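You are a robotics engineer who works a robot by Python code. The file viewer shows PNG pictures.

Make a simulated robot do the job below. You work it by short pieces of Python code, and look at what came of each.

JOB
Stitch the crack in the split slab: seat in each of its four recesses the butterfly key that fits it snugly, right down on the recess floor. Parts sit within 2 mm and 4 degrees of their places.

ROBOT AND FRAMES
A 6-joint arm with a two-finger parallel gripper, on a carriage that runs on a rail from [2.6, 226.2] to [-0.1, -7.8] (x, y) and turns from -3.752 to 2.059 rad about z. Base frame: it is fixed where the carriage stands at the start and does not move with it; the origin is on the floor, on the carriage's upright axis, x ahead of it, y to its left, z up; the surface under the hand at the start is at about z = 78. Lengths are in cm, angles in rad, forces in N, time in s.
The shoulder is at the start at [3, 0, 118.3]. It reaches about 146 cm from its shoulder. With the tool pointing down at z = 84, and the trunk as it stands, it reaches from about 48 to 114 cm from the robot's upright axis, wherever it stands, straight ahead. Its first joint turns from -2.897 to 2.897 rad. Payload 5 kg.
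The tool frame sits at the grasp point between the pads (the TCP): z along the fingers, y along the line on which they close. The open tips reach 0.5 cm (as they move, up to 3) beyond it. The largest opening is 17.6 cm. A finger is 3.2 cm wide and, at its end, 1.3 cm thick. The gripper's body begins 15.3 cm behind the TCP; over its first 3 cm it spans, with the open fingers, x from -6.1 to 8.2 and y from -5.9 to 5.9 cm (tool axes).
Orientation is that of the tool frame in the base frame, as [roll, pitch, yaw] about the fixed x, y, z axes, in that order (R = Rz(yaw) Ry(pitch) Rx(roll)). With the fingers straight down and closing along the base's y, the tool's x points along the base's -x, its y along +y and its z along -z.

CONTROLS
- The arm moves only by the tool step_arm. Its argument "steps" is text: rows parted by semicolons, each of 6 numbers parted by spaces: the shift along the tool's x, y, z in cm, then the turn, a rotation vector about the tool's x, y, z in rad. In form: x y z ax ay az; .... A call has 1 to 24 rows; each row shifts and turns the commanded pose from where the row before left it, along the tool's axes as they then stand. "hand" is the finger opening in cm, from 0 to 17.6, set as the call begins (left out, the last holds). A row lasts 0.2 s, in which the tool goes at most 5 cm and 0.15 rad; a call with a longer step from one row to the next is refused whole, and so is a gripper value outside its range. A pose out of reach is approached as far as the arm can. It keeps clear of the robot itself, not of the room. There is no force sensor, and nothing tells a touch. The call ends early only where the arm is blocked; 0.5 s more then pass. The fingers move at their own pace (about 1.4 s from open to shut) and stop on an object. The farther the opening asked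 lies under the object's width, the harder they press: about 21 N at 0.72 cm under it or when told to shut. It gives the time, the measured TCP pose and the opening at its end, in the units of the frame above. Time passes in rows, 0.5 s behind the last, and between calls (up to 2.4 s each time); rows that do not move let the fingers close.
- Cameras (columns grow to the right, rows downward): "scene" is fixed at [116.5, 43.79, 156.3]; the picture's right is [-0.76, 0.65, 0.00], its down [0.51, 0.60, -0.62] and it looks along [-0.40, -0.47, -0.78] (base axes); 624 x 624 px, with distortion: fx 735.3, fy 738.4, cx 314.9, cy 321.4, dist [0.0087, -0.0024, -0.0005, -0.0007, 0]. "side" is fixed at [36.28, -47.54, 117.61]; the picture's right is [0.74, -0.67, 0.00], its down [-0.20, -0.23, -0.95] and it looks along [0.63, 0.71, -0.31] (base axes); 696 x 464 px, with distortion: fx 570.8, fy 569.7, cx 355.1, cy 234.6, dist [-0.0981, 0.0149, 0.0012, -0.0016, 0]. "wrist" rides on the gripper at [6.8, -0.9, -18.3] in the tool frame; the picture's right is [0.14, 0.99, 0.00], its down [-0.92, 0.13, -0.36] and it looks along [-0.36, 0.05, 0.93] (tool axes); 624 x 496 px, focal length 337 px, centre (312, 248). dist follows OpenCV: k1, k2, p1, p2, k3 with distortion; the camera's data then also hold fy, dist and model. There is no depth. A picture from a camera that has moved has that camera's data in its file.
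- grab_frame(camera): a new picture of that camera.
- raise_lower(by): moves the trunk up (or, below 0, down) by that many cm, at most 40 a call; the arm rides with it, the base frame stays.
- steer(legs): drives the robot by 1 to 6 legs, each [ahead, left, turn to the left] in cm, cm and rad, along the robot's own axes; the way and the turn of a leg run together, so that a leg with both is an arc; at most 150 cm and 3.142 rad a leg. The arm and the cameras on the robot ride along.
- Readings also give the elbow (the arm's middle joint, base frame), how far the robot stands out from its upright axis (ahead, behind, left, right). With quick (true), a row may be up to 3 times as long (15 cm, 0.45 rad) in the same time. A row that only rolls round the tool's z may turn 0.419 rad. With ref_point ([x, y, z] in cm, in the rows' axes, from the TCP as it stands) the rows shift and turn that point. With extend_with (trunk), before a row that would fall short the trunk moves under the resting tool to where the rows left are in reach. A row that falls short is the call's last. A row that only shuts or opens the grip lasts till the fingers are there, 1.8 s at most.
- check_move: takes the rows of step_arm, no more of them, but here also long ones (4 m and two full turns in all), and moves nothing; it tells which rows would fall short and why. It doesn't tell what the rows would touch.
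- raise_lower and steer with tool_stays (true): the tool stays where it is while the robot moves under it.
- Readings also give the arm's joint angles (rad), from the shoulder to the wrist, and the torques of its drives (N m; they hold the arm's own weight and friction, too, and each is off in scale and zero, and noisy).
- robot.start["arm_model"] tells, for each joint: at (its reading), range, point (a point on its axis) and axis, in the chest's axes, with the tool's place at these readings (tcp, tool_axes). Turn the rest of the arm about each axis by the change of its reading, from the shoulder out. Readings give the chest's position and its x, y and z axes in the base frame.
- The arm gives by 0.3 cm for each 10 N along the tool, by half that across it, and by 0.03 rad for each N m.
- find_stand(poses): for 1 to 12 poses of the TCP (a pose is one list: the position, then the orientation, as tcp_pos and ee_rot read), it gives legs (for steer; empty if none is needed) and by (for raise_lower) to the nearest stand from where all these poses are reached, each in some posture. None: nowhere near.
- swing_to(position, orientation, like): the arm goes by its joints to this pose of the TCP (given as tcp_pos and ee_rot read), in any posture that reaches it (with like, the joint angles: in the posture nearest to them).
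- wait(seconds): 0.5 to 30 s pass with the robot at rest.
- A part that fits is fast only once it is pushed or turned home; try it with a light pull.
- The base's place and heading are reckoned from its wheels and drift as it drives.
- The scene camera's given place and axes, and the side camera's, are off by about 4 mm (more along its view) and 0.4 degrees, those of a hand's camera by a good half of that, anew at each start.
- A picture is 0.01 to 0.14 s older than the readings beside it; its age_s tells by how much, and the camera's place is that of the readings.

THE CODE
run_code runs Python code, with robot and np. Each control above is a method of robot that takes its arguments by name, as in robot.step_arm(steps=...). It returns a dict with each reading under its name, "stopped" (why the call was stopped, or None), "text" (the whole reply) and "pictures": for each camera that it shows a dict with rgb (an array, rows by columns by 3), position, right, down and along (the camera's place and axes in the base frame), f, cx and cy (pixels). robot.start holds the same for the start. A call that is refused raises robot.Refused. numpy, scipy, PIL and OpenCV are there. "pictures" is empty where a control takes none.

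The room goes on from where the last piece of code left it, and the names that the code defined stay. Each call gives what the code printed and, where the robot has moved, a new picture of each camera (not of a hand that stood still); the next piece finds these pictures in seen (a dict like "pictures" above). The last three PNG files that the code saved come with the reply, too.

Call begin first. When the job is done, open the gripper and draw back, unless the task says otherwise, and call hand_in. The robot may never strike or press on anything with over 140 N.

Request:
begin()

```text
The code runs in /workdir/runs/start0.
time_s: 0.0
tcp_pos: [85.06, -11.1, 105.01]
ee_rot: [3.14, 0.001, -3.141]
finger_gap: 17.61
joint angles: [0.136, 0.682, 0.0, 1.609, 0.0, 0.85, -0.136]
joint torques: [1.34, -64.58, 1.21, -17.8, 0.41, -0.27, 0.02]
elbow: [47.21, -6.05, 165.72]
trunk travel left (down, up): [-15.0, 20.0]
robot x, y, heading: [0.39, -0.1, -0.004]
stands out: [91.2, 24.7, 249.4, 30.9]
chest position: [0.01, -0.01, 118.33]
chest axes: [[1.0, 0.0, 0.0], [0.0, 1.0, 0.0], [0.0, 0.0, 1.0]]
at 0 s; pictures: scene, wrist, side
```

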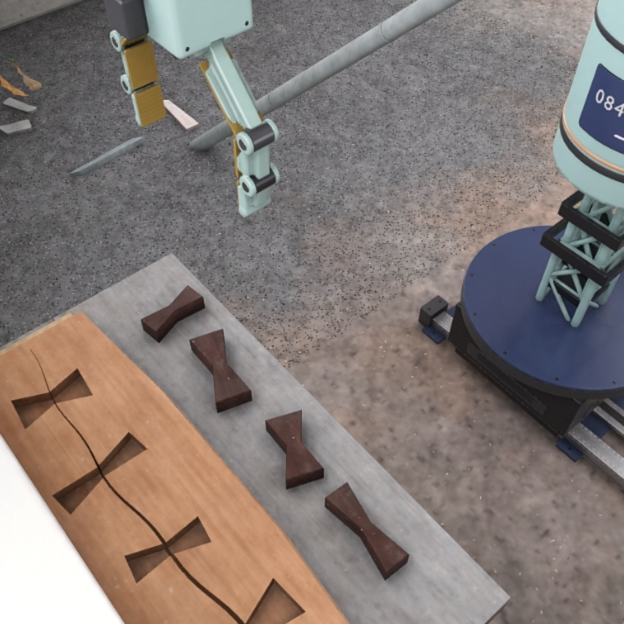

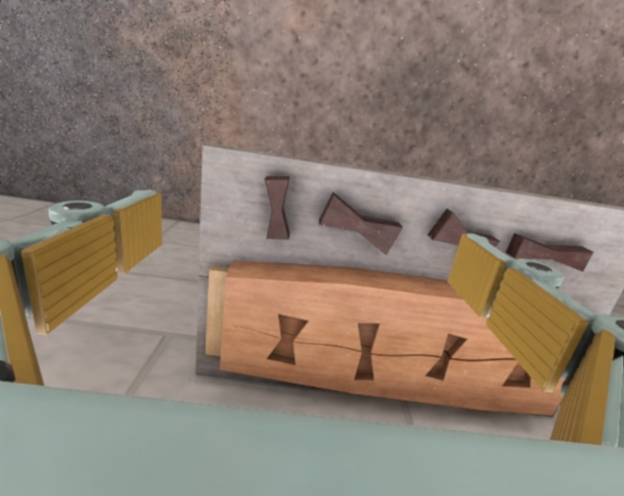

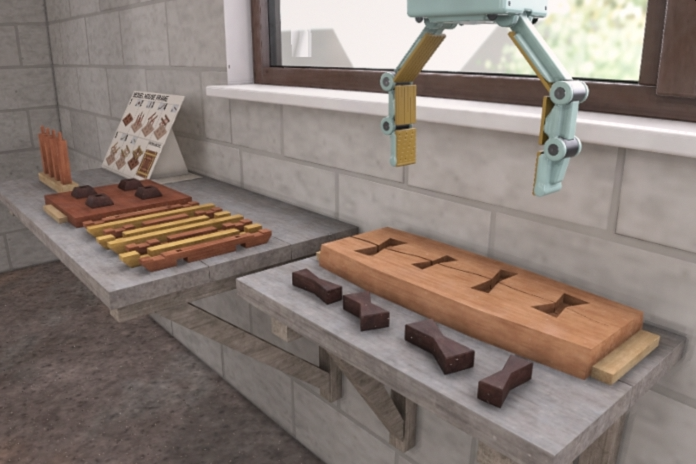

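```python
import numpy as np, cv2
from PIL import Image
s=robot.start
for k,v in s.items():
    if k not in('pictures','text'): print(k,v)
for c,p in s['pictures'].items():
    print(c,{k:v for k,v in p.items() if k!='rgb'},p['rgb'].shape)
    Image.fromarray(p['rgb']).resize((p['rgb'].shape[1]*2,p['rgb'].shape[0]*2),Image.LANCZOS).save(f'{c}0.png')
import os;print(os.getcwd(),os.listdir('.'))
```

```text
stopped None
time_s 0.0
tcp_pos [85.06, -11.1, 105.01]
ee_rot [3.14, 0.001, -3.141]
finger_gap 17.61
joint angles [0.136, 0.682, 0.0, 1.609, 0.0, 0.85, -0.136]
joint torques [1.34, -64.58, 1.21, -17.8, 0.41, -0.27, 0.02]
elbow [47.21, -6.05, 165.72]
trunk travel left (down, up) [-15.0, 20.0]
robot x, y, heading [0.39, -0.1, -0.004]
stands out [91.2, 24.7, 249.4, 30.9]
chest position [0.01, -0.01, 118.33]
chest axes [[1.0, 0.0, 0.0], [0.0, 1.0, 0.0], [0.0, 0.0, 1.0]]
arm_model {'at': [0.13526, 0.68207, 0.0, 1.60884, -0.00017, 0.85067, -0.13544], 'range': [[-2.86234, 2.86234], [-1.46608, 2.05949], [0.0, 0.0], [0.03491, 2.56563], [-2.86234, 2.86234], [-2.00713, 2.00713], [-3.00197, 3.00197]], 'point': [[3.0, 0.0, -17.8], [3.0, 0.0, 0.0], [15.17, -1.66, 15.13], [47.04, -6.0, 47.59], [61.19, -7.92, 41.05], [85.02, -11.17, 19.95], [85.02, -11.17, 12.95]], 'axis': [[0.0, 0.0, -1.0], [0.1349, 0.9909, 0.0], [0.0, 0.0, 0.0], [0.1349, 0.9909, 0.0], [0.7449, -0.1014, -0.6594], [0.1349, 0.9909, -0.0001], [0.0, -0.0001, -1.0]], 'slides': [False, False, False, False, False, False, False], 'tcp': [85.02, -11.17, -13.35], 'tool_axes': [[-1.0, -0.0001, 0.0], [-0.0001, 1.0, -0.0001], [0.0, -0.0001, -1.0]]}
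scene {'position': array([116.5 ,  43.79, 156.3 ]), 'right': array([-0.7619,  0.6477,  0.    ]), 'down': array([ 0.5072,  0.5966, -0.622 ]), 'along': array([-0.4029, -0.4739, -0.783 ]), 'f': 735.3, 'cx': 314.9, 'cy': 321.4, 'fy': 738.4, 'dist': array([ 0.0087, -0.0024, -0.0005, -0.0007,  0.    ]), 'model': 'radial', 'age_s': 0.072} (624, 624, 3)
wrist {'position': array([ 78.27, -12.19, 123.28]), 'right': array([-1.373e-01,  9.905e-01, -3.000e-04]), 'down': array([0.9228, 0.128 , 0.3635]), 'along': array([ 0.3601,  0.0496, -0.9316]), 'f': 337.1, 'cx': 312.0, 'cy': 248.0, 'age_s': 0.046} (496, 624, 3)
side {'position': array([ 36.28, -47.54, 117.61]), 'right': array([ 0.745, -0.667,  0.   ]), 'down': array([-0.2046, -0.2285, -0.9518]), 'along': array([ 0.6349,  0.7091, -0.3067]), 'f': 570.8, 'cx': 355.1, 'cy': 234.6, 'fy': 569.7, 'dist': array([-0.0981,  0.0149,  0.0012, -0.0016,  0.    ]), 'model': 'radial', 'age_s': 0.084} (464, 696, 3)
/workdir/runs/start0 ['now.json', '.link', '.new', '.mark', 'side0.png', 'wrist0.png', '.shown', 'scene0.png', 'printed.txt', 'pics']
at 0 s; pictures: scene0.png, wrist0.png, side0.png
```

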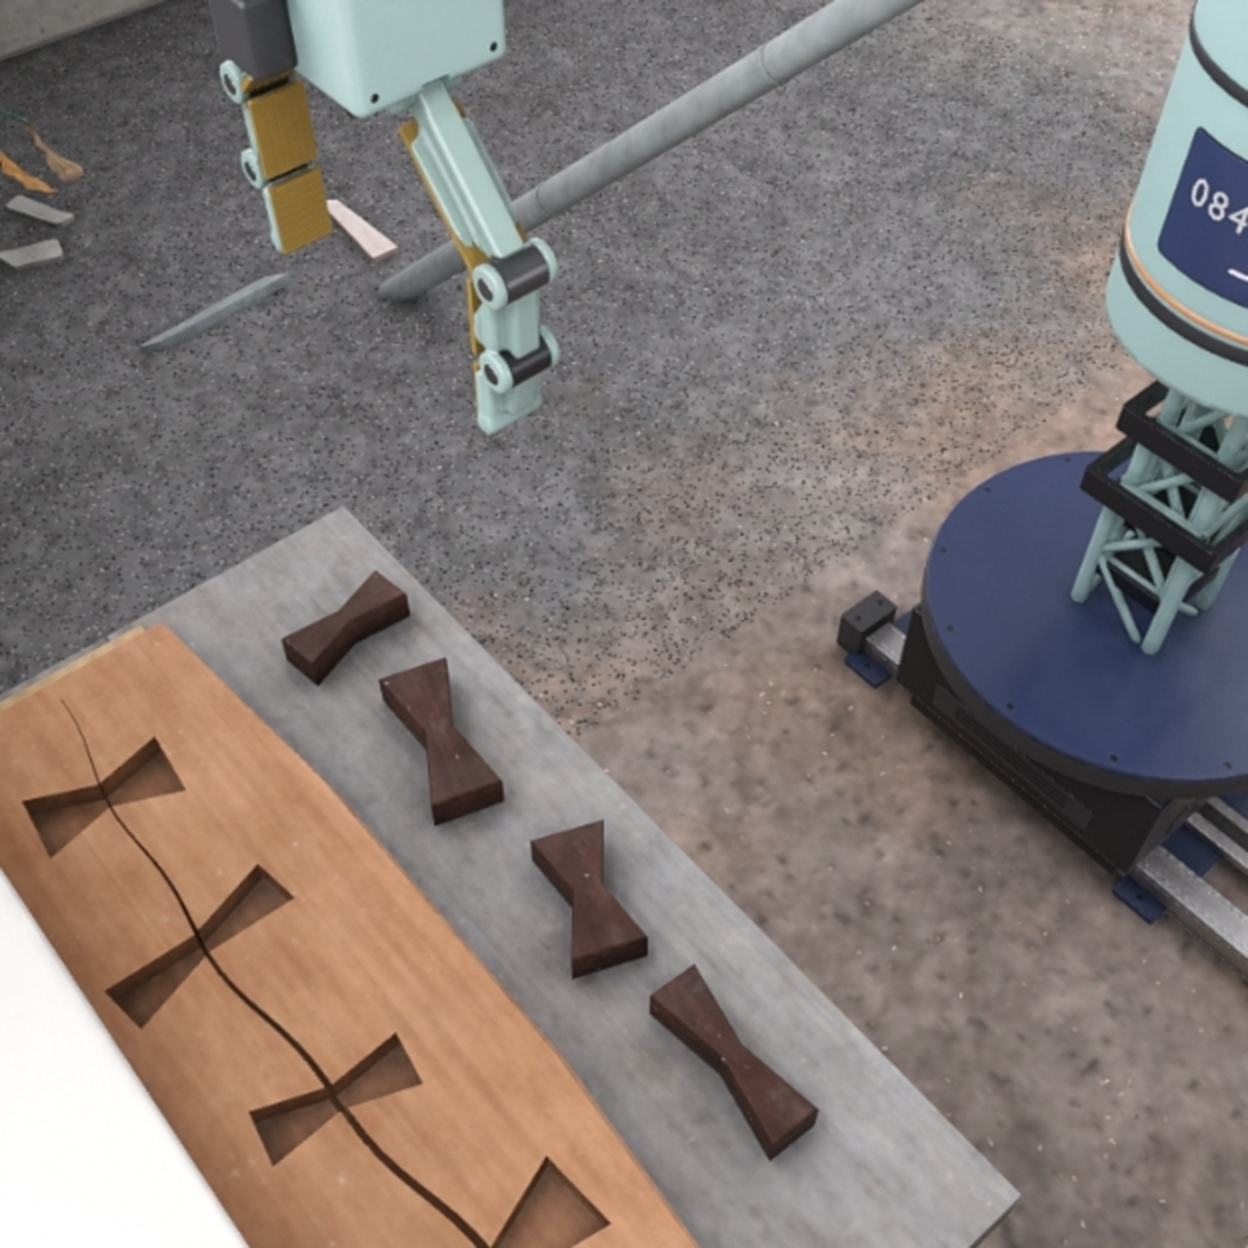

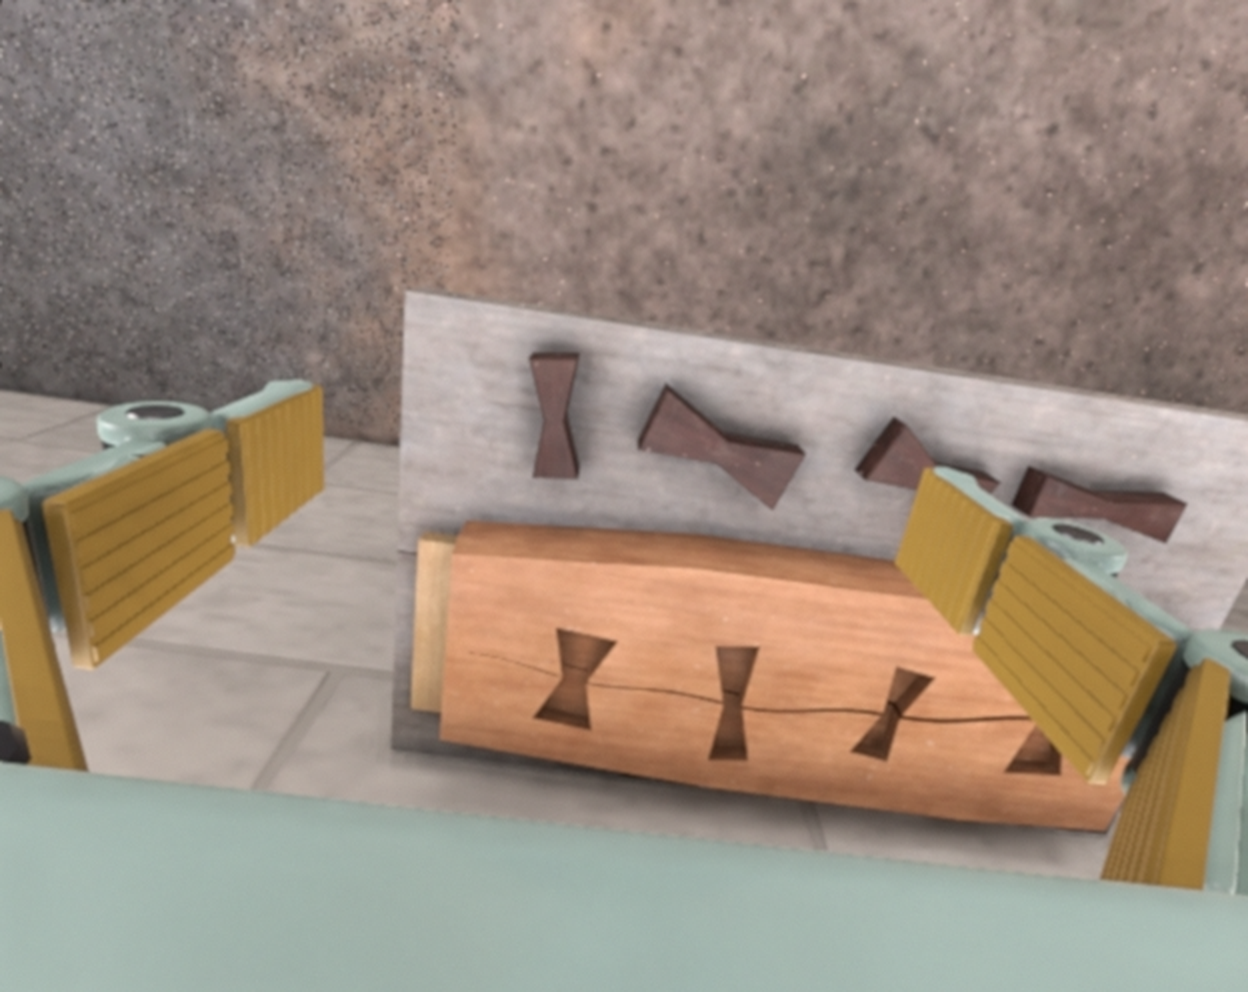

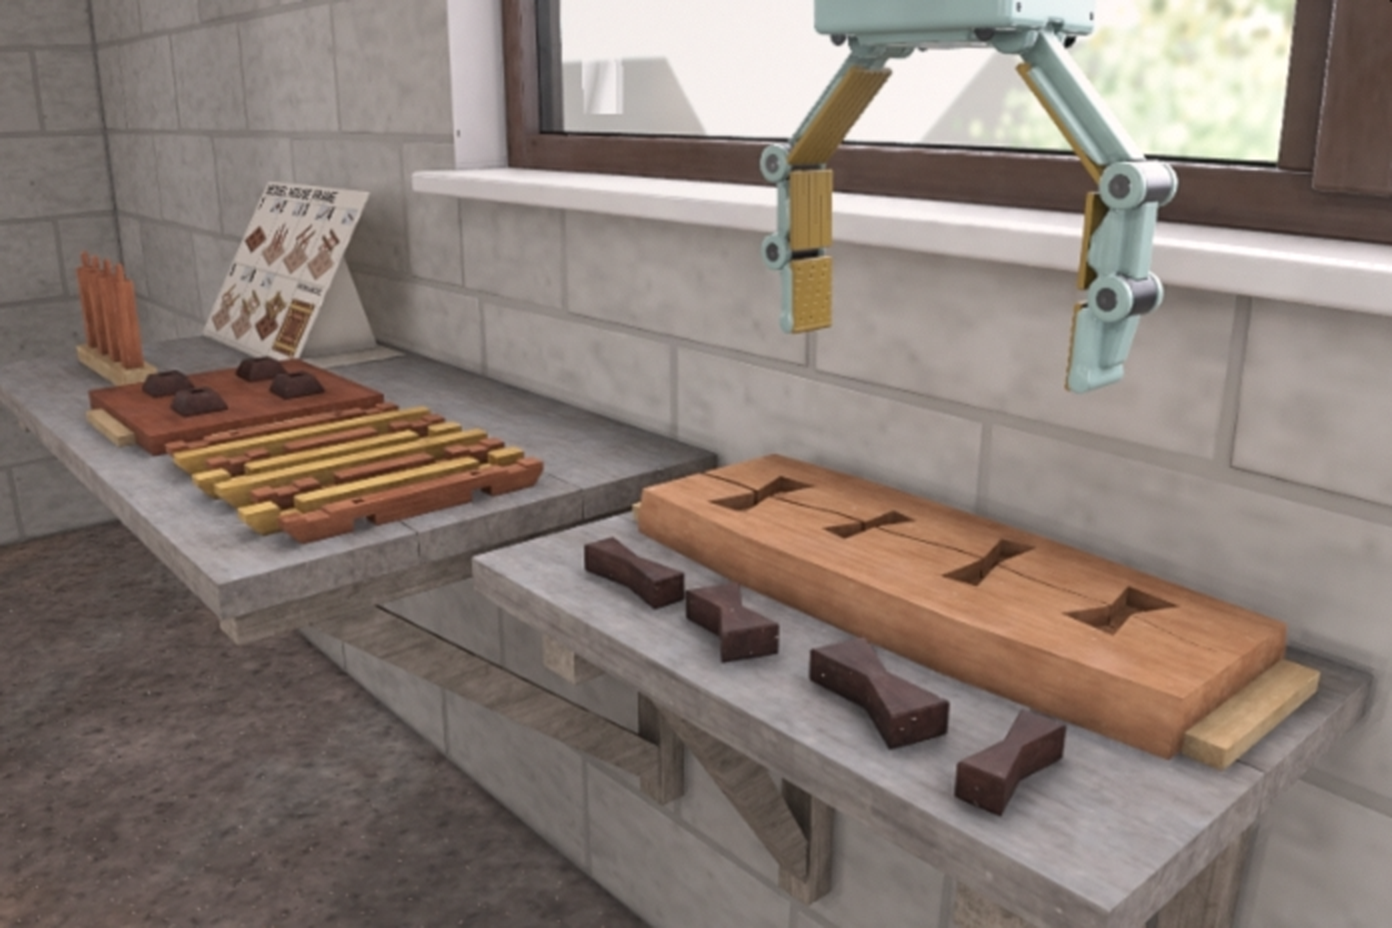

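```python
from scipy.spatial.transform import Rotation as Rot
from scipy.optimize import least_squares
import pickle, copy
np.set_printoptions(precision=3,suppress=True,linewidth=150)
def camK(p):
    K=np.array([[p['f'],0,p['cx']],[0,p.get('fy',p['f']),p['cy']],[0,0,1.]])
    d=np.array(p.get('dist',np.zeros(5)),float)
    R=np.array([p['right'],p['down'],p['along']],float)
    u,_,vt=np.linalg.svd(R);R=u@vt
    return K,d,R,np.array(p['position'],float)
def ray(p,uv):
    K,d,R,c=camK(p)
    n=cv2.undistortPoints(np.array(uv,float).reshape(-1,1,2),K,d).reshape(-1,2)
    v=np.c_[n,np.ones(len(n))]@R
    return c,v/np.linalg.norm(v,axis=1)[:,None]
def onz(p,uv,z):
    c,v=ray(p,uv); t=(z-c[2])/v[:,2]; return c+v*t[:,None]
def proj(p,X):
    K,d,R,c=camK(p)
    Xc=(np.array(X,float).reshape(-1,3)-c)@R.T
    return cv2.projectPoints(Xc,np.zeros(3),np.zeros(3),K,d)[0].reshape(-1,2)
def tri(obs):
    A=np.zeros((3,3));b=np.zeros(3)
    for p,uv in obs:
        c,v=ray(p,[uv]);v=v[0];M=np.eye(3)-np.outer(v,v);A+=M;b+=M@c
    X=np.linalg.solve(A,b)
    return X,[np.round(proj(p,X)[0]-uv,1) for p,uv in obs]
P=s['pictures']
h=lambda a,b:np.array([a/2-.25,b/2-.25])
print('table corner',tri([(P['scene'],h(343,508)),(P['wrist'],h(406,292)),(P['side'],h(1110,915))]))
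print('table corner2',tri([(P['scene'],h(1020,1194)),(P['side'],h(473,558))]))
print('rec1 a',tri([(P['scene'],h(157,738)),(P['wrist'],h(557,629)),(P['side'],h(1110,633))]))
print('rec1 b',tri([(P['scene'],h(185,790)),(P['wrist'],h(616,641)),(P['side'],h(1064,616))]))
print('rec1 c',tri([(P['scene'],h(23,802)),(P['wrist'],h(534,717)),(P['side'],h(1177,604))]))
print('rec1 d',tri([(P['scene'],h(50,857)),(P['wrist'],h(590,729)),(P['side'],h(1130,588))]))
print('key1 a',tri([(P['scene'],h(376,571)),(P['wrist'],h(531,357)),(P['side'],h(1000,781))]))
print('key1 b',tri([(P['scene'],h(407,594)),(P['wrist'],h(579,358)),(P['side'],h(957,764))]))
print('key1 c',tri([(P['scene'],h(283,641)),(P['wrist'],h(534,477)),(P['side'],h(1066,724))]))
print('sill',onz(P['scene'],[h(0,880),h(245,1245)],105), onz(P['scene'],[h(0,880),h(245,1245)],100))
```

```text
table corner (array([ 83.847, -25.993,  78.083]), [array([4.5, 2. ]), array([-2.7,  1. ]), array([ 3.1, -1.6])])
table corner2 (array([84.253, 37.822, 78.312]), [array([ 3.2, -0.5]), array([1.8, 0.4])])
rec1 a (array([104.86 , -13.353,  82.645]), [array([4.9, 0.7]), array([-0.3,  2.2]), array([2.7, 0.2])])
rec1 b (array([105.446,  -9.189,  82.357]), [array([4.7, 0.8]), array([-1.,  2.]), array([1.9, 0. ])])
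rec1 c (array([112.997, -14.313,  82.573]), [array([6.4, 1. ]), array([-0.7,  3.5]), array([2.6, 0.7])])
rec1 d (array([113.56 , -10.078,  82.39 ]), [array([5.7, 1. ]), array([-0.9,  2.8]), array([2. , 0.3])])
key1 a (array([ 86.403, -17.182,  80.868]), [array([5.4, 1.3]), array([-1.6,  1.4]), array([ 4.1, -1. ])])
key1 b (array([ 86.031, -14.253,  80.82 ]), [array([4.7, 1.2]), array([-2. ,  1.1]), array([ 2.9, -1.1])])
key1 c (array([ 94.492, -16.28 ,  80.835]), [array([4.7, 0.7]), array([-1.5,  2.4]), array([2. , 0.1])])
sill [[116.734   5.698 105.   ]
 [116.627  23.96  105.   ]] [[116.757   1.985 100.   ]
 [116.639  22.027 100.   ]]
at 0 s; pictures: none, as the robot has not moved
```

```python
def onx(p,uv,x):
    c,v=ray(p,uv); t=(x-c[0])/v[:,0]; return c+v*t[:,None]
print(onx(P['side'],[h(414,174),h(414,190),h(1390,275),h(1390,310),h(900,228),h(900,255)],116.7))
print('table back',onz(P['side'],[h(1370,673)],78), onz(P['wrist'],[h(392,748)],78))
for nm,uv in dict(r2=(733,703),r3=(895,712),r1=(576,680)).items(): print(nm,onz(P['wrist'],[h(*uv)],82.5))
print(onz(P['side'],[h(760,493),h(868,523),h(987,561),h(1120,610)],82.5))
print(onz(P['side'],[h(635,562),h(732,608),h(878,678),h(1010,745)],80.8))
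def Rof(rpy): return Rot.from_euler('xyz',rpy).as_matrix()
def rpy(R): return Rot.from_matrix(R).as_euler('xyz')
for y in(-12,2,14,27):
    print(y,robot.find_stand(poses=[[109.5,y,83,np.pi,0,np.pi],[109.5,y,92,np.pi,0,np.pi]])['text'])
```

```text
[[116.7   106.667 108.428]
 [116.7   106.991 106.121]
 [116.7   -23.737 107.92 ]
 [116.7   -24.079 105.672]
 [116.7    17.171 107.294]
 [116.7    17.04  104.918]]
table back [[122.002 -25.716  78.   ]] [[121.033 -26.084  78.   ]]
r2 [[109.123   0.15   82.5  ]]
r3 [[108.27   12.209  82.5  ]]
r1 [[108.69  -11.544  82.5  ]]
[[107.635  25.185  82.5  ]
 [109.058  13.048  82.5  ]
 [109.539   0.811  82.5  ]
 [108.948 -11.434  82.5  ]]
[[ 90.834  22.929  80.8  ]
 [ 90.66   10.753  80.8  ]
 [ 90.329  -4.067  80.8  ]
 [ 89.693 -15.068  80.8  ]]
-12 legs: None
by: None
2 legs: []
by: 0.0
14 legs: [[0.16, 13.86, 0.0]]
by: 0.0
27 legs: [[0.25, 21.36, 0.0]]
by: 0.0
at 0 s; pictures: scene, wrist, side
```

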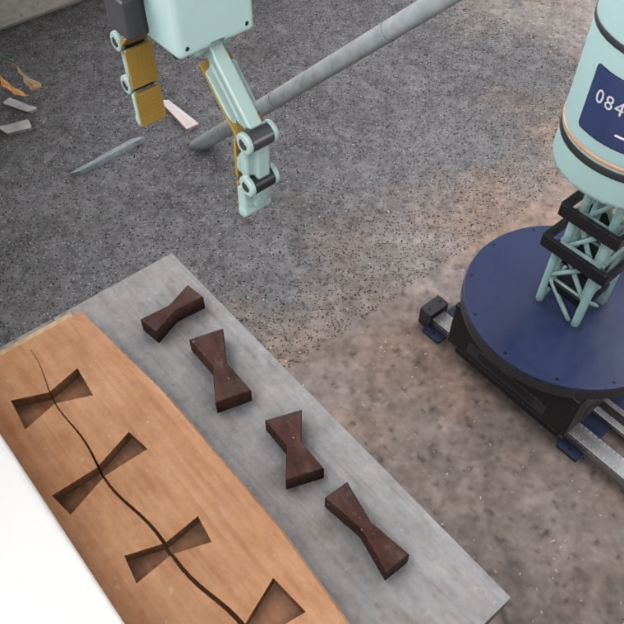

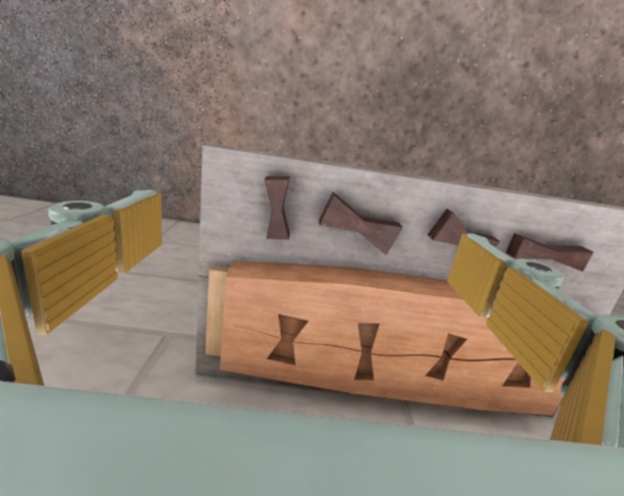

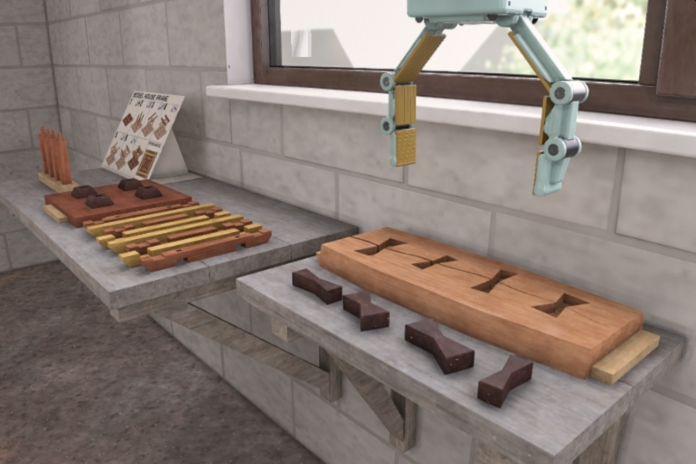

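```python
RD=Rof([np.pi,0,np.pi])
def Rdown(yaw=0.,tilt=0.):
    # yaw about base z ; tilt about base y 
    return Rot.from_euler('z',yaw).as_matrix()@Rot.from_euler('y',tilt).as_matrix()@RD
class S: pass
st=S(); st.p=np.array(s['tcp_pos']); st.R=Rof(s['ee_rot']); st.last=s
LOG=[]
def mkrows(p0,R0,p1,R1,vs=4.0,vr=0.13,n=None):
    d=np.array(p1,float)-p0; rv=Rot.from_matrix(R0.T@R1).as_rotvec()
    if n is None: n=max(1,int(np.ceil(max(np.linalg.norm(d)/vs,np.linalg.norm(rv)/vr)-1e-9)))
    rows=[];R=R0.copy()
    for i in range(n):
        rows.append(np.r_[R.T@d/n,rv/n]); R=R@Rot.from_rotvec(rv/n).as_matrix()
    return rows
def txt(rows): return '; '.join(' '.join(f'{x:.5f}' for x in r) for r in rows)
def meas(r=None):
    r=r or st.last
    return np.array(r['tcp_pos']),Rof(r['ee_rot'])
def report(r):
    p,R=meas(r)
    print('t',r['time_s'],'pos',p,'err',p-st.p,'roterr',Rot.from_matrix(R@st.R.T).as_rotvec(),'gap',r['finger_gap'],'stop',r['stopped'])
def go(p=None,R=None,hand=None,vs=4.0,vr=0.13,n=None,pad=0,quiet=False):
    p=st.p if p is None else np.array(p,float); R=st.R if R is None else R
    rows=mkrows(st.p,st.R,p,R,vs,vr,n)+[np.zeros(6)]*pad
    for i in range(0,len(rows),24):
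        kw={} if hand is None else {'hand':hand}
        r=robot.step_arm(steps=txt(rows[i:i+24]),**kw)
        st.last=r
        if r['stopped']:
            print('STOPPED',r['text']); st.p,st.R=meas(r); raise RuntimeError('stopped')
    st.p=p.copy();st.R=R.copy()
    LOG.append((st.p.copy(),st.R.copy(),{k:v for k,v in r.items() if k!='pictures'}))
    if not quiet: report(r)
    return r
def chk(p,R):
    return robot.check_move(steps=txt(mkrows(st.p,st.R,p,R,n=4)))['text']
for p in([108.8,-11.5,82],[108.8,-11.5,92],[109.3,.5,82],[107.6,25.2,82],[107.6,25.2,92]):
    print(p,chk(p,Rdown()))
r=go([96,-11,95],Rdown(),pad=2)
print(r['text'],list(r['pictures']))
```

```text
[108.8, -11.5, 82] every row is in reach
[108.8, -11.5, 92] every row is in reach
[109.3, 0.5, 82] every row is in reach
[107.6, 25.2, 82] every row is in reach
[107.6, 25.2, 92] every row is in reach
t 1.6 pos [ 96.14 -11.22  94.96] err [ 0.14 -0.22 -0.04] roterr [0.002 0.001 0.001] gap 17.61 stop None
time_s: 1.6
tcp_pos: [96.14, -11.22, 94.96]
ee_rot: [3.14, -0.001, -3.141]
finger_gap: 17.61
joint angles: [0.119, 0.918, 0.0, 1.33, 0.0, 0.895, -0.119]
joint torques: [0.33, -76.58, 2.31, -18.9, 0.18, -0.12, -0.4]
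elbow: [57.04, -6.72, 154.4]
joints allow a turn about the tool's z of: [3.142, -2.793]
trunk travel left (down, up): [-15.0, 20.0]
robot x, y, heading: [0.39, -0.1, -0.004]
stands out: [102.2, 24.7, 249.4, 30.9]
chest position: [-0.0, -0.01, 118.33]
chest axes: [[1.0, 0.0, 0.0001], [0.0, 1.0, 0.0], [-0.0001, 0.0, 1.0]] []
at 2 s; pictures: scene, wrist, side
```

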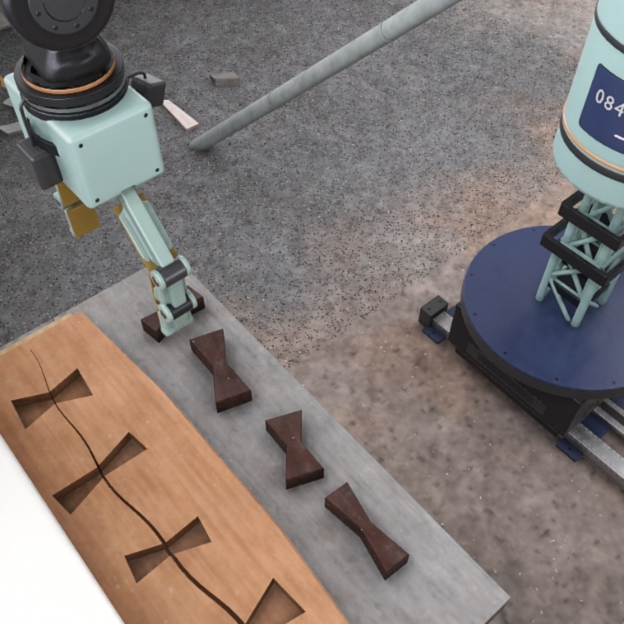

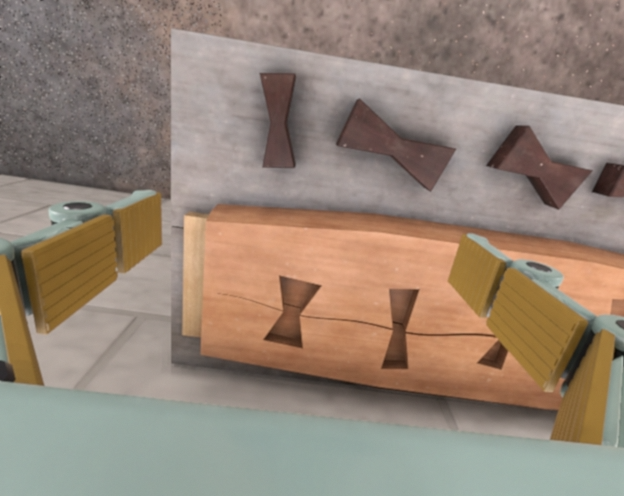

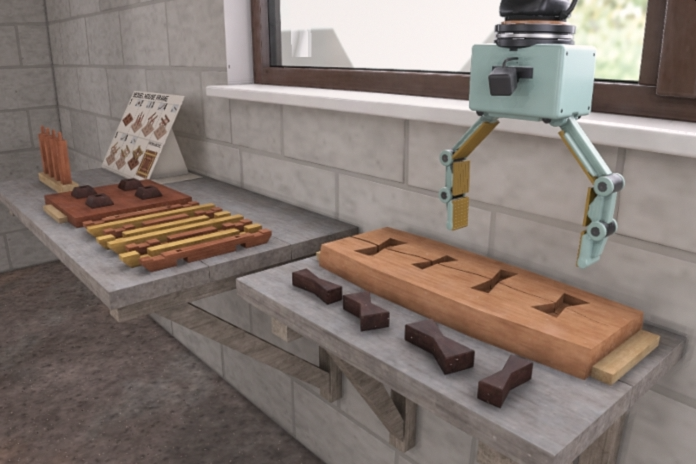

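```python
VIEWS=[]
def snap(tag=None,cam='wrist',keep=True):
    r=robot.grab_frame(camera=cam)
    p=r['pictures'][cam]
    v=dict(p); v['tag']=tag; v['cmd']=(st.p.copy(),st.R.copy())
    rr=r if 'tcp_pos' in r else st.last
    v['tcp']=np.array(rr['tcp_pos']); v['rot']=np.array(rr['ee_rot']); v['q']=np.array(rr['joint angles']); v['gap']=rr['finger_gap']
    if keep and cam=='wrist': VIEWS.append(v)
    return v
r=robot.grab_frame(camera='wrist'); print(r['text']); print(r.keys())
v=snap('a')
for y in(-11.5,.5,12.7,25):
    go([104,y,87.5],Rdown(),pad=3); snap('rec')
def sheet(vs,name,cols=2,sc=1):
    ims=[cv2.resize(v['rgb'],None,fx=sc,fy=sc,interpolation=cv2.INTER_CUBIC) for v in vs]
    while len(ims)%cols: ims.append(np.zeros_like(ims[0]))
    Image.fromarray(np.vstack([np.hstack(ims[i:i+cols]) for i in range(0,len(ims),cols)])).save(name)
sheet(VIEWS[1:5],'s1.png')
```

```text
taken
dict_keys(['stopped', 'text', 'taken', 'pictures'])
t 2.9 pos [104.07 -11.74  87.47] err [ 0.07 -0.24 -0.03] roterr [ 0.001  0.002 -0.001] gap 17.59 stop None
t 4.2 pos [103.87   0.38  87.53] err [-0.13 -0.12  0.03] roterr [-0.001  0.    -0.001] gap 17.61 stop None
t 5.8 pos [103.87  12.61  87.39] err [-0.13 -0.09 -0.11] roterr [-0.001  0.    -0.001] gap 17.61 stop None
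t 7.2 pos [103.72  25.03  87.39] err [-0.28  0.03 -0.11] roterr [-0.001  0.    -0.001] gap 17.61 stop None
at 7 s; pictures: scene, wrist, side, s1.png
```

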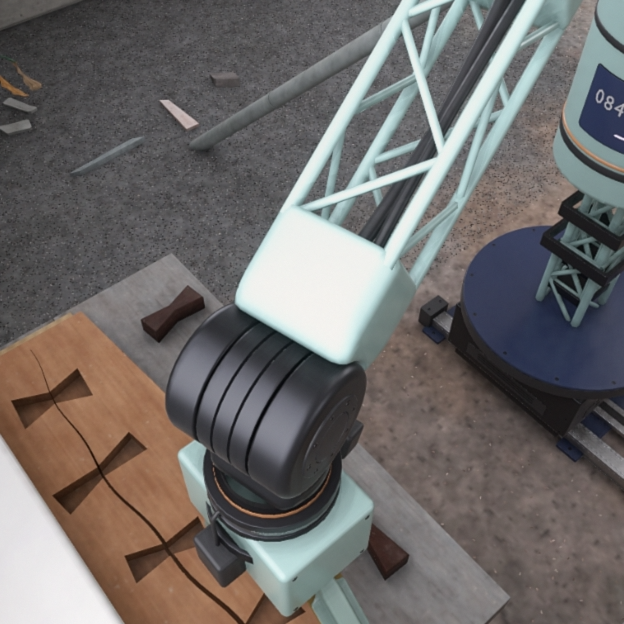

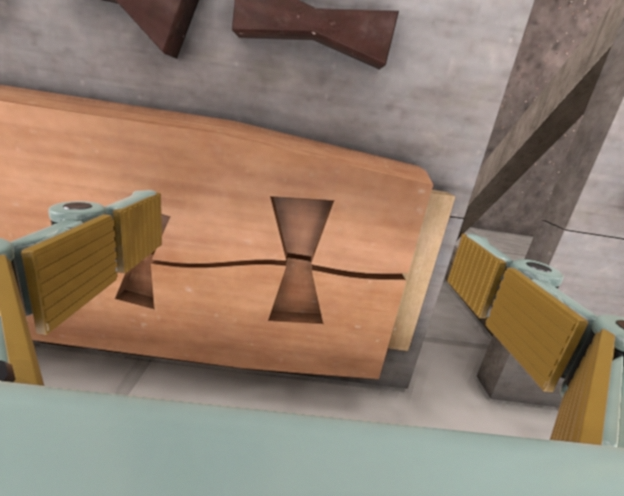

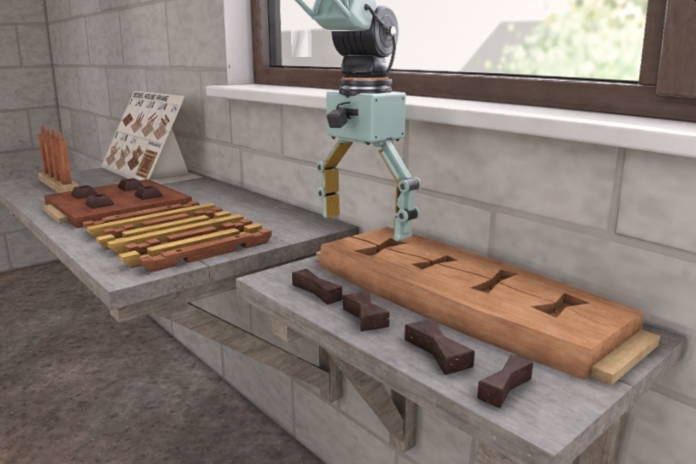

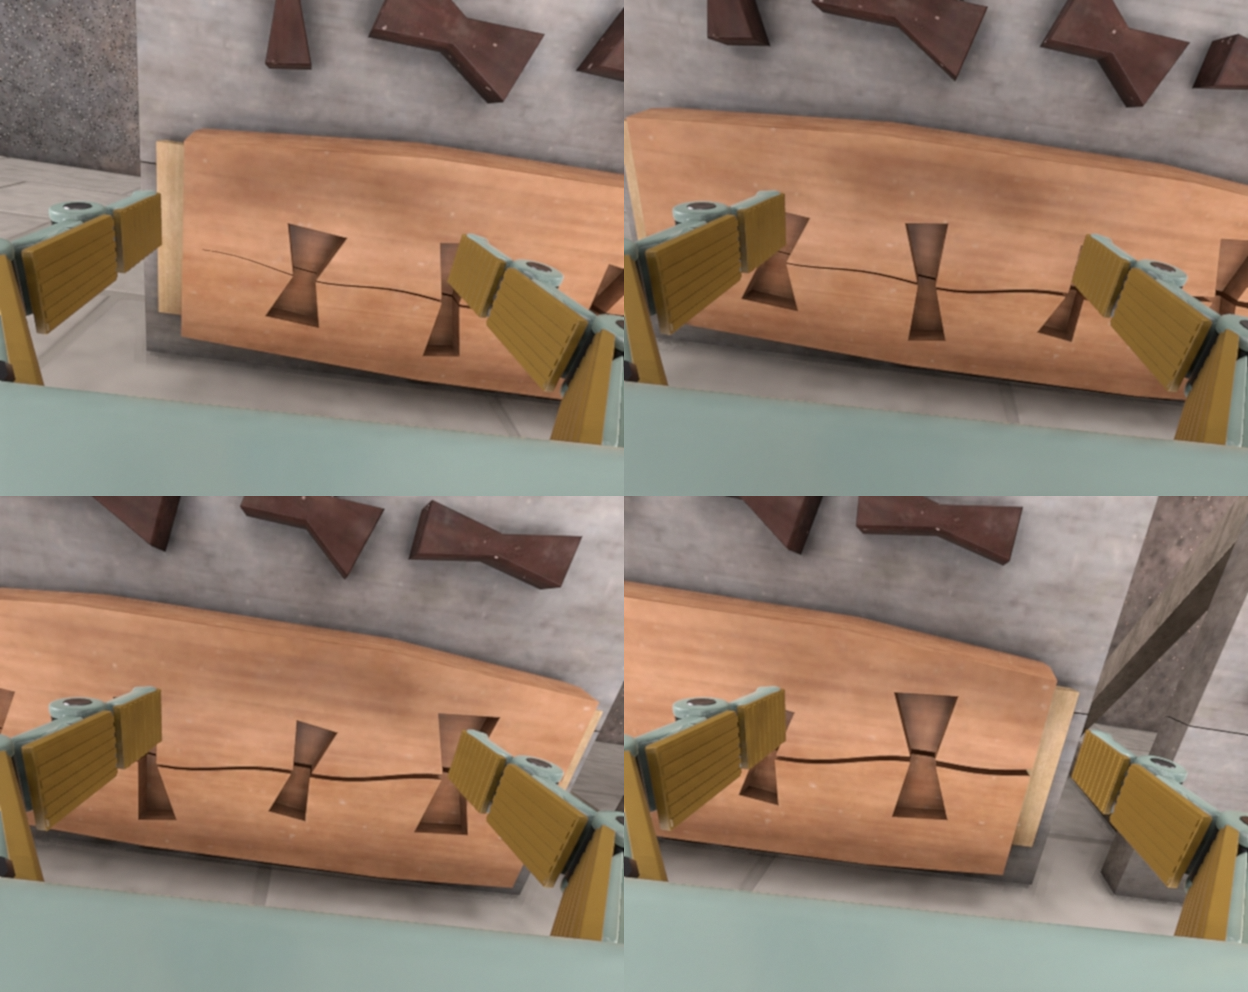

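```python
plan=[([96,23,87.5],0,0),([91,23,86.5],0,0),([91,11,86.5],0,0),([91,-4,86.5],0,0),([91,-15,86.5],0,0),
([97,-15,87.5],0,0),([97,-4,87.5],0,0),([97,11,87.5],0,0),
([97,11,90],0.8,0),([95,11,90],1.4,0),([95,-2,90],1.4,0),([97,-2,90],0,0),([96,0,90],-0.9,0),([95,12,90],-1.4,0),([97,18,92],-0.6,0),([99,6,96],0,0),([99,6,92],0,0.25),([102,6,92],0,-0.25)]
for p,yw,tl in plan:
    go(p,Rdown(yw,tl),pad=3); snap('sv')
sheet(VIEWS[5:14],'s1.png',3,.75);sheet(VIEWS[14:23],'s2.png',3,.75)
```

```text
t 8.6 pos [95.84 22.89 87.26] err [-0.16 -0.11 -0.24] roterr [ 0.002 -0.002 -0.001] gap 17.58 stop None
t 9.7 pos [90.85 22.92 86.34] err [-0.15 -0.08 -0.16] roterr [ 0.002 -0.002 -0.001] gap 17.61 stop None
t 11.0 pos [90.76 10.87 86.31] err [-0.24 -0.13 -0.19] roterr [ 0.002 -0.001 -0.   ] gap 17.58 stop None
t 12.5 pos [91.18 -3.99 86.33] err [ 0.18  0.01 -0.17] roterr [ 0.002 -0.001 -0.   ] gap 17.57 stop None
t 13.8 pos [ 90.94 -15.1   86.46] err [-0.06 -0.1  -0.04] roterr [ 0.002 -0.001 -0.   ] gap 17.57 stop None
t 15.0 pos [ 96.92 -15.02  87.43] err [-0.08 -0.02 -0.07] roterr [-0.001  0.001 -0.   ] gap 17.57 stop None
t 16.4 pos [96.84 -4.31 87.4 ] err [-0.16 -0.31 -0.1 ] roterr [-0.003 -0.001 -0.001] gap 17.57 stop None
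t 17.8 pos [96.84 10.75 87.33] err [-0.16 -0.25 -0.17] roterr [-0.003 -0.001 -0.001] gap 17.57 stop None
t 19.9 pos [96.87 10.94 89.76] err [-0.13 -0.06 -0.24] roterr [-0.003 -0.003 -0.003] gap 17.57 stop None
t 21.6 pos [94.84 11.06 89.91] err [-0.16  0.06 -0.09] roterr [-0.002 -0.001 -0.   ] gap 17.57 stop None
t 23.1 pos [94.84 -2.1  89.87] err [-0.16 -0.1  -0.13] roterr [ 0.     0.001 -0.   ] gap 17.57 stop None
t 26.0 pos [96.94 -2.08 89.96] err [-0.06 -0.08 -0.04] roterr [-0.004  0.004 -0.004] gap 17.57 stop None
t 28.1 pos [95.9   0.03 89.88] err [-0.1   0.03 -0.12] roterr [-0.004  0.    -0.002] gap 17.57 stop None
t 29.6 pos [94.84 11.92 89.99] err [-0.16 -0.08 -0.01] roterr [-0.004  0.001 -0.001] gap 17.57 stop None
t 32.0 pos [96.96 17.96 91.88] err [-0.04 -0.04 -0.12] roterr [-0.005  0.003  0.001] gap 17.57 stop None
t 33.7 pos [99.03  5.85 96.05] err [ 0.03 -0.15  0.05] roterr [-0.002  0.005 -0.001] gap 17.57 stop None
t 34.9 pos [99.12  5.91 91.79] err [ 0.12 -0.09 -0.21] roterr [ 0.001 -0.001  0.002] gap 17.57 stop None
t 36.4 pos [101.9    5.99  92.01] err [-0.1  -0.01  0.01] roterr [-0.003  0.    -0.001] gap 17.57 stop None
at 36 s; pictures: scene, wrist, side, s1.png, s2.png
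```

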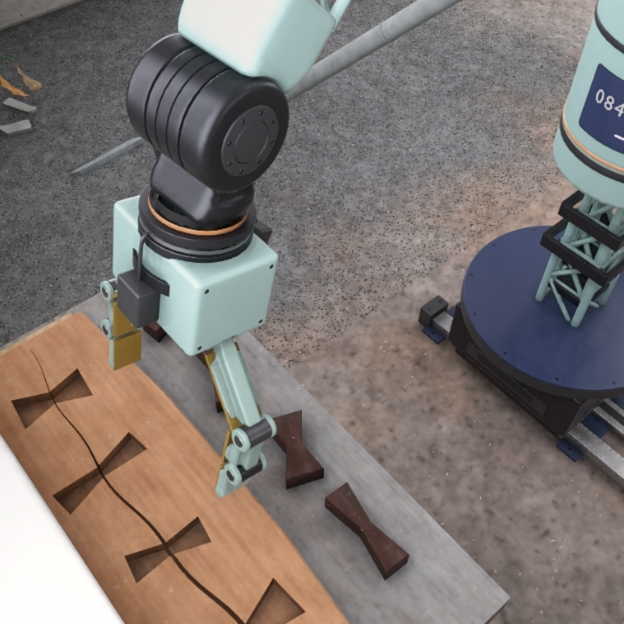

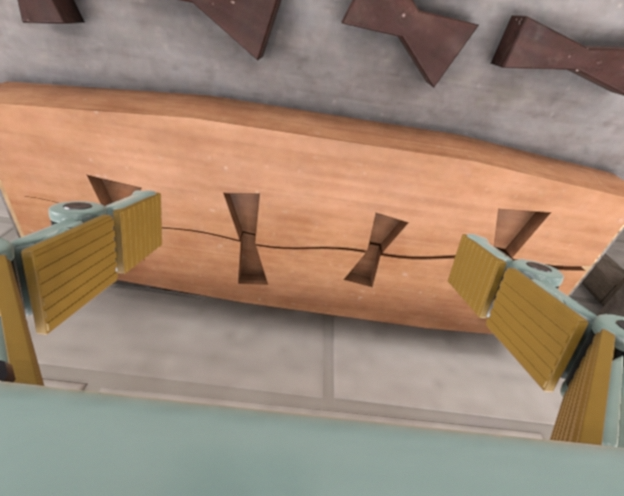

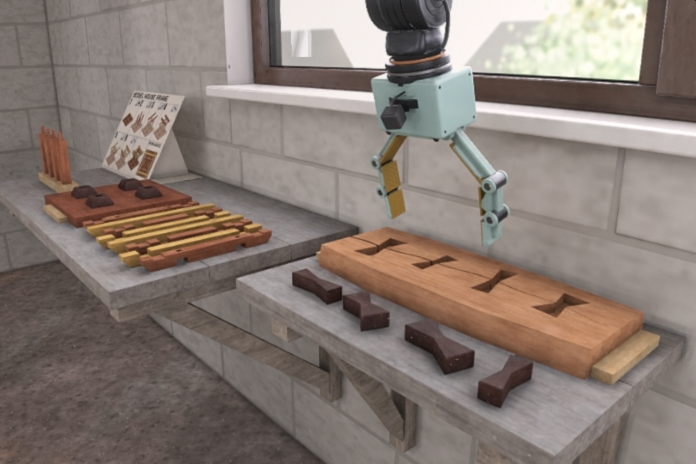

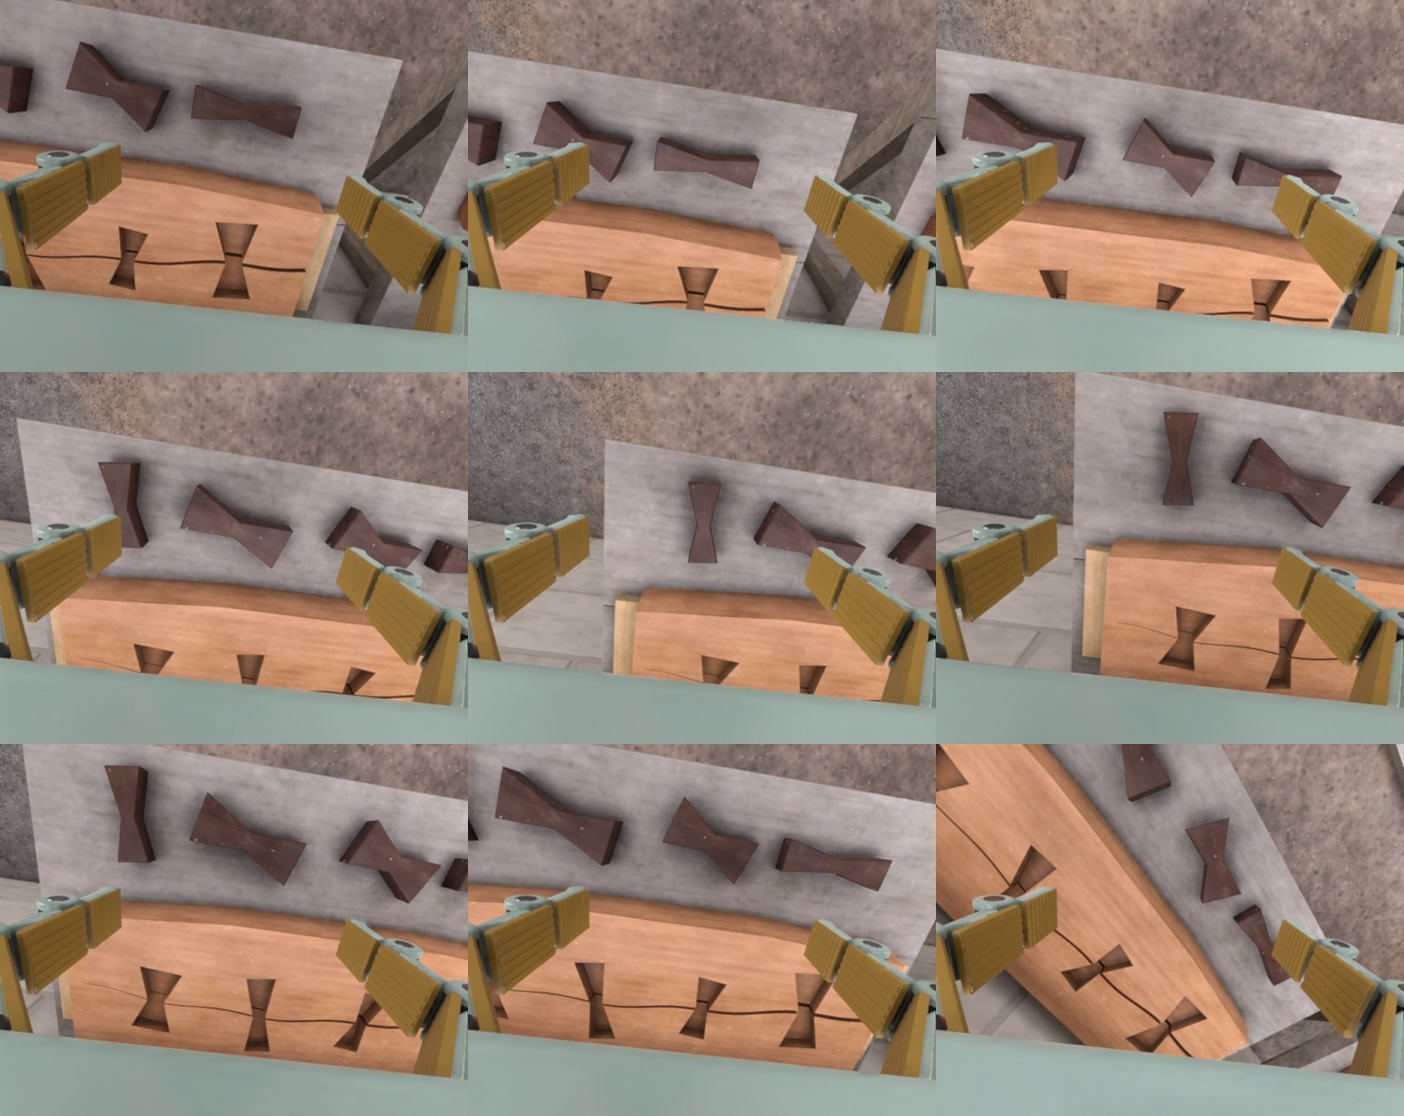

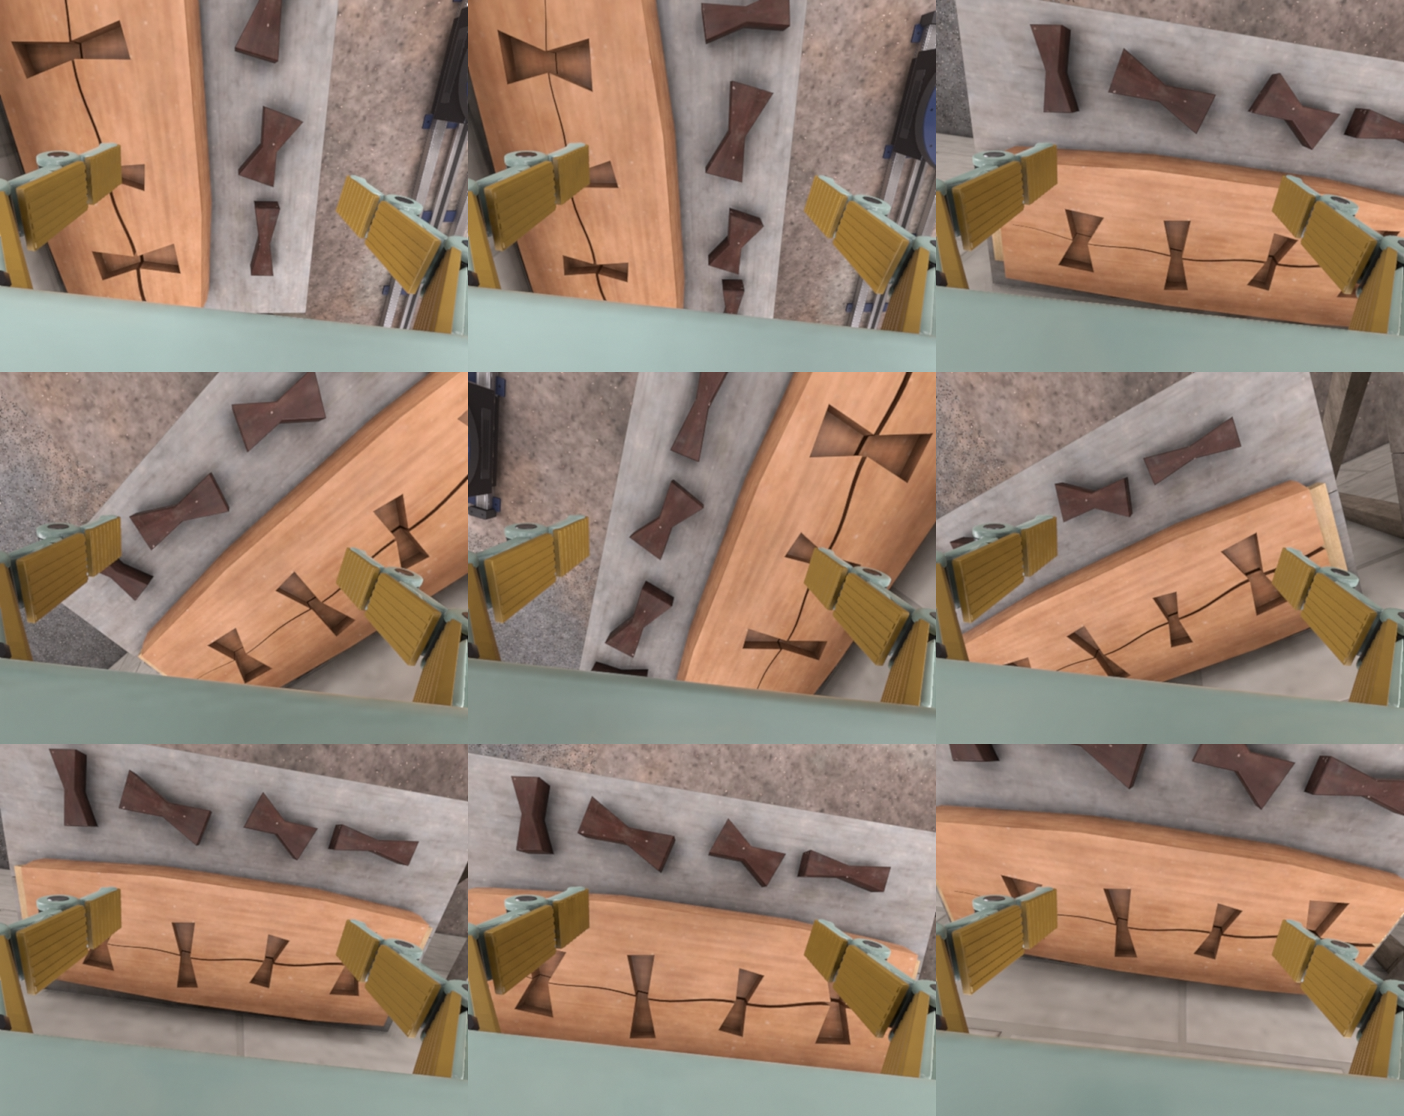

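```python
pickle.dump(VIEWS,open('views.pkl','wb'))
def rect(p,c,z,half=(7,7),res=40):
    # rows: +x downward, cols: +y rightwards
    xs=c[0]+(np.arange(int(2*half[0]*res))+.5)/res-half[0]; ys=c[1]+(np.arange(int(2*half[1]*res))+.5)/res-half[1]
    X,Y=np.meshgrid(xs,ys,indexing='ij')
    uv=proj(p,np.c_[X.ravel(),Y.ravel(),np.full(X.size,z)]).reshape(*X.shape,2).astype(np.float32)
    return cv2.remap(p['rgb'],uv[...,0],uv[...,1],cv2.INTER_CUBIC)
RC=[(109,-11.5),(109.3,.4),(108.6,12.6),(107.6,25)]
KC=[(90.3,-15.3),(90.3,-4),(90.6,10.7),(90.8,22.9)]
a=np.hstack([rect(VIEWS[1+i],RC[i],82.5,(7,4.5),40) for i in range(4)])
Image.fromarray(a).save('s1.png')
b=np.hstack([rect(VIEWS[j],KC[i],80.8,(6,7),25) for i,j in enumerate([10,11,12,5])])
Image.fromarray(b).save('s2.png')
Image.fromarray(VIEWS[4]['rgb'][180:340,230:370]).resize((980,1120),Image.BICUBIC).save('s3.png')
```

```text
at 36 s; pictures: s1.png, s2.png, s3.png
```

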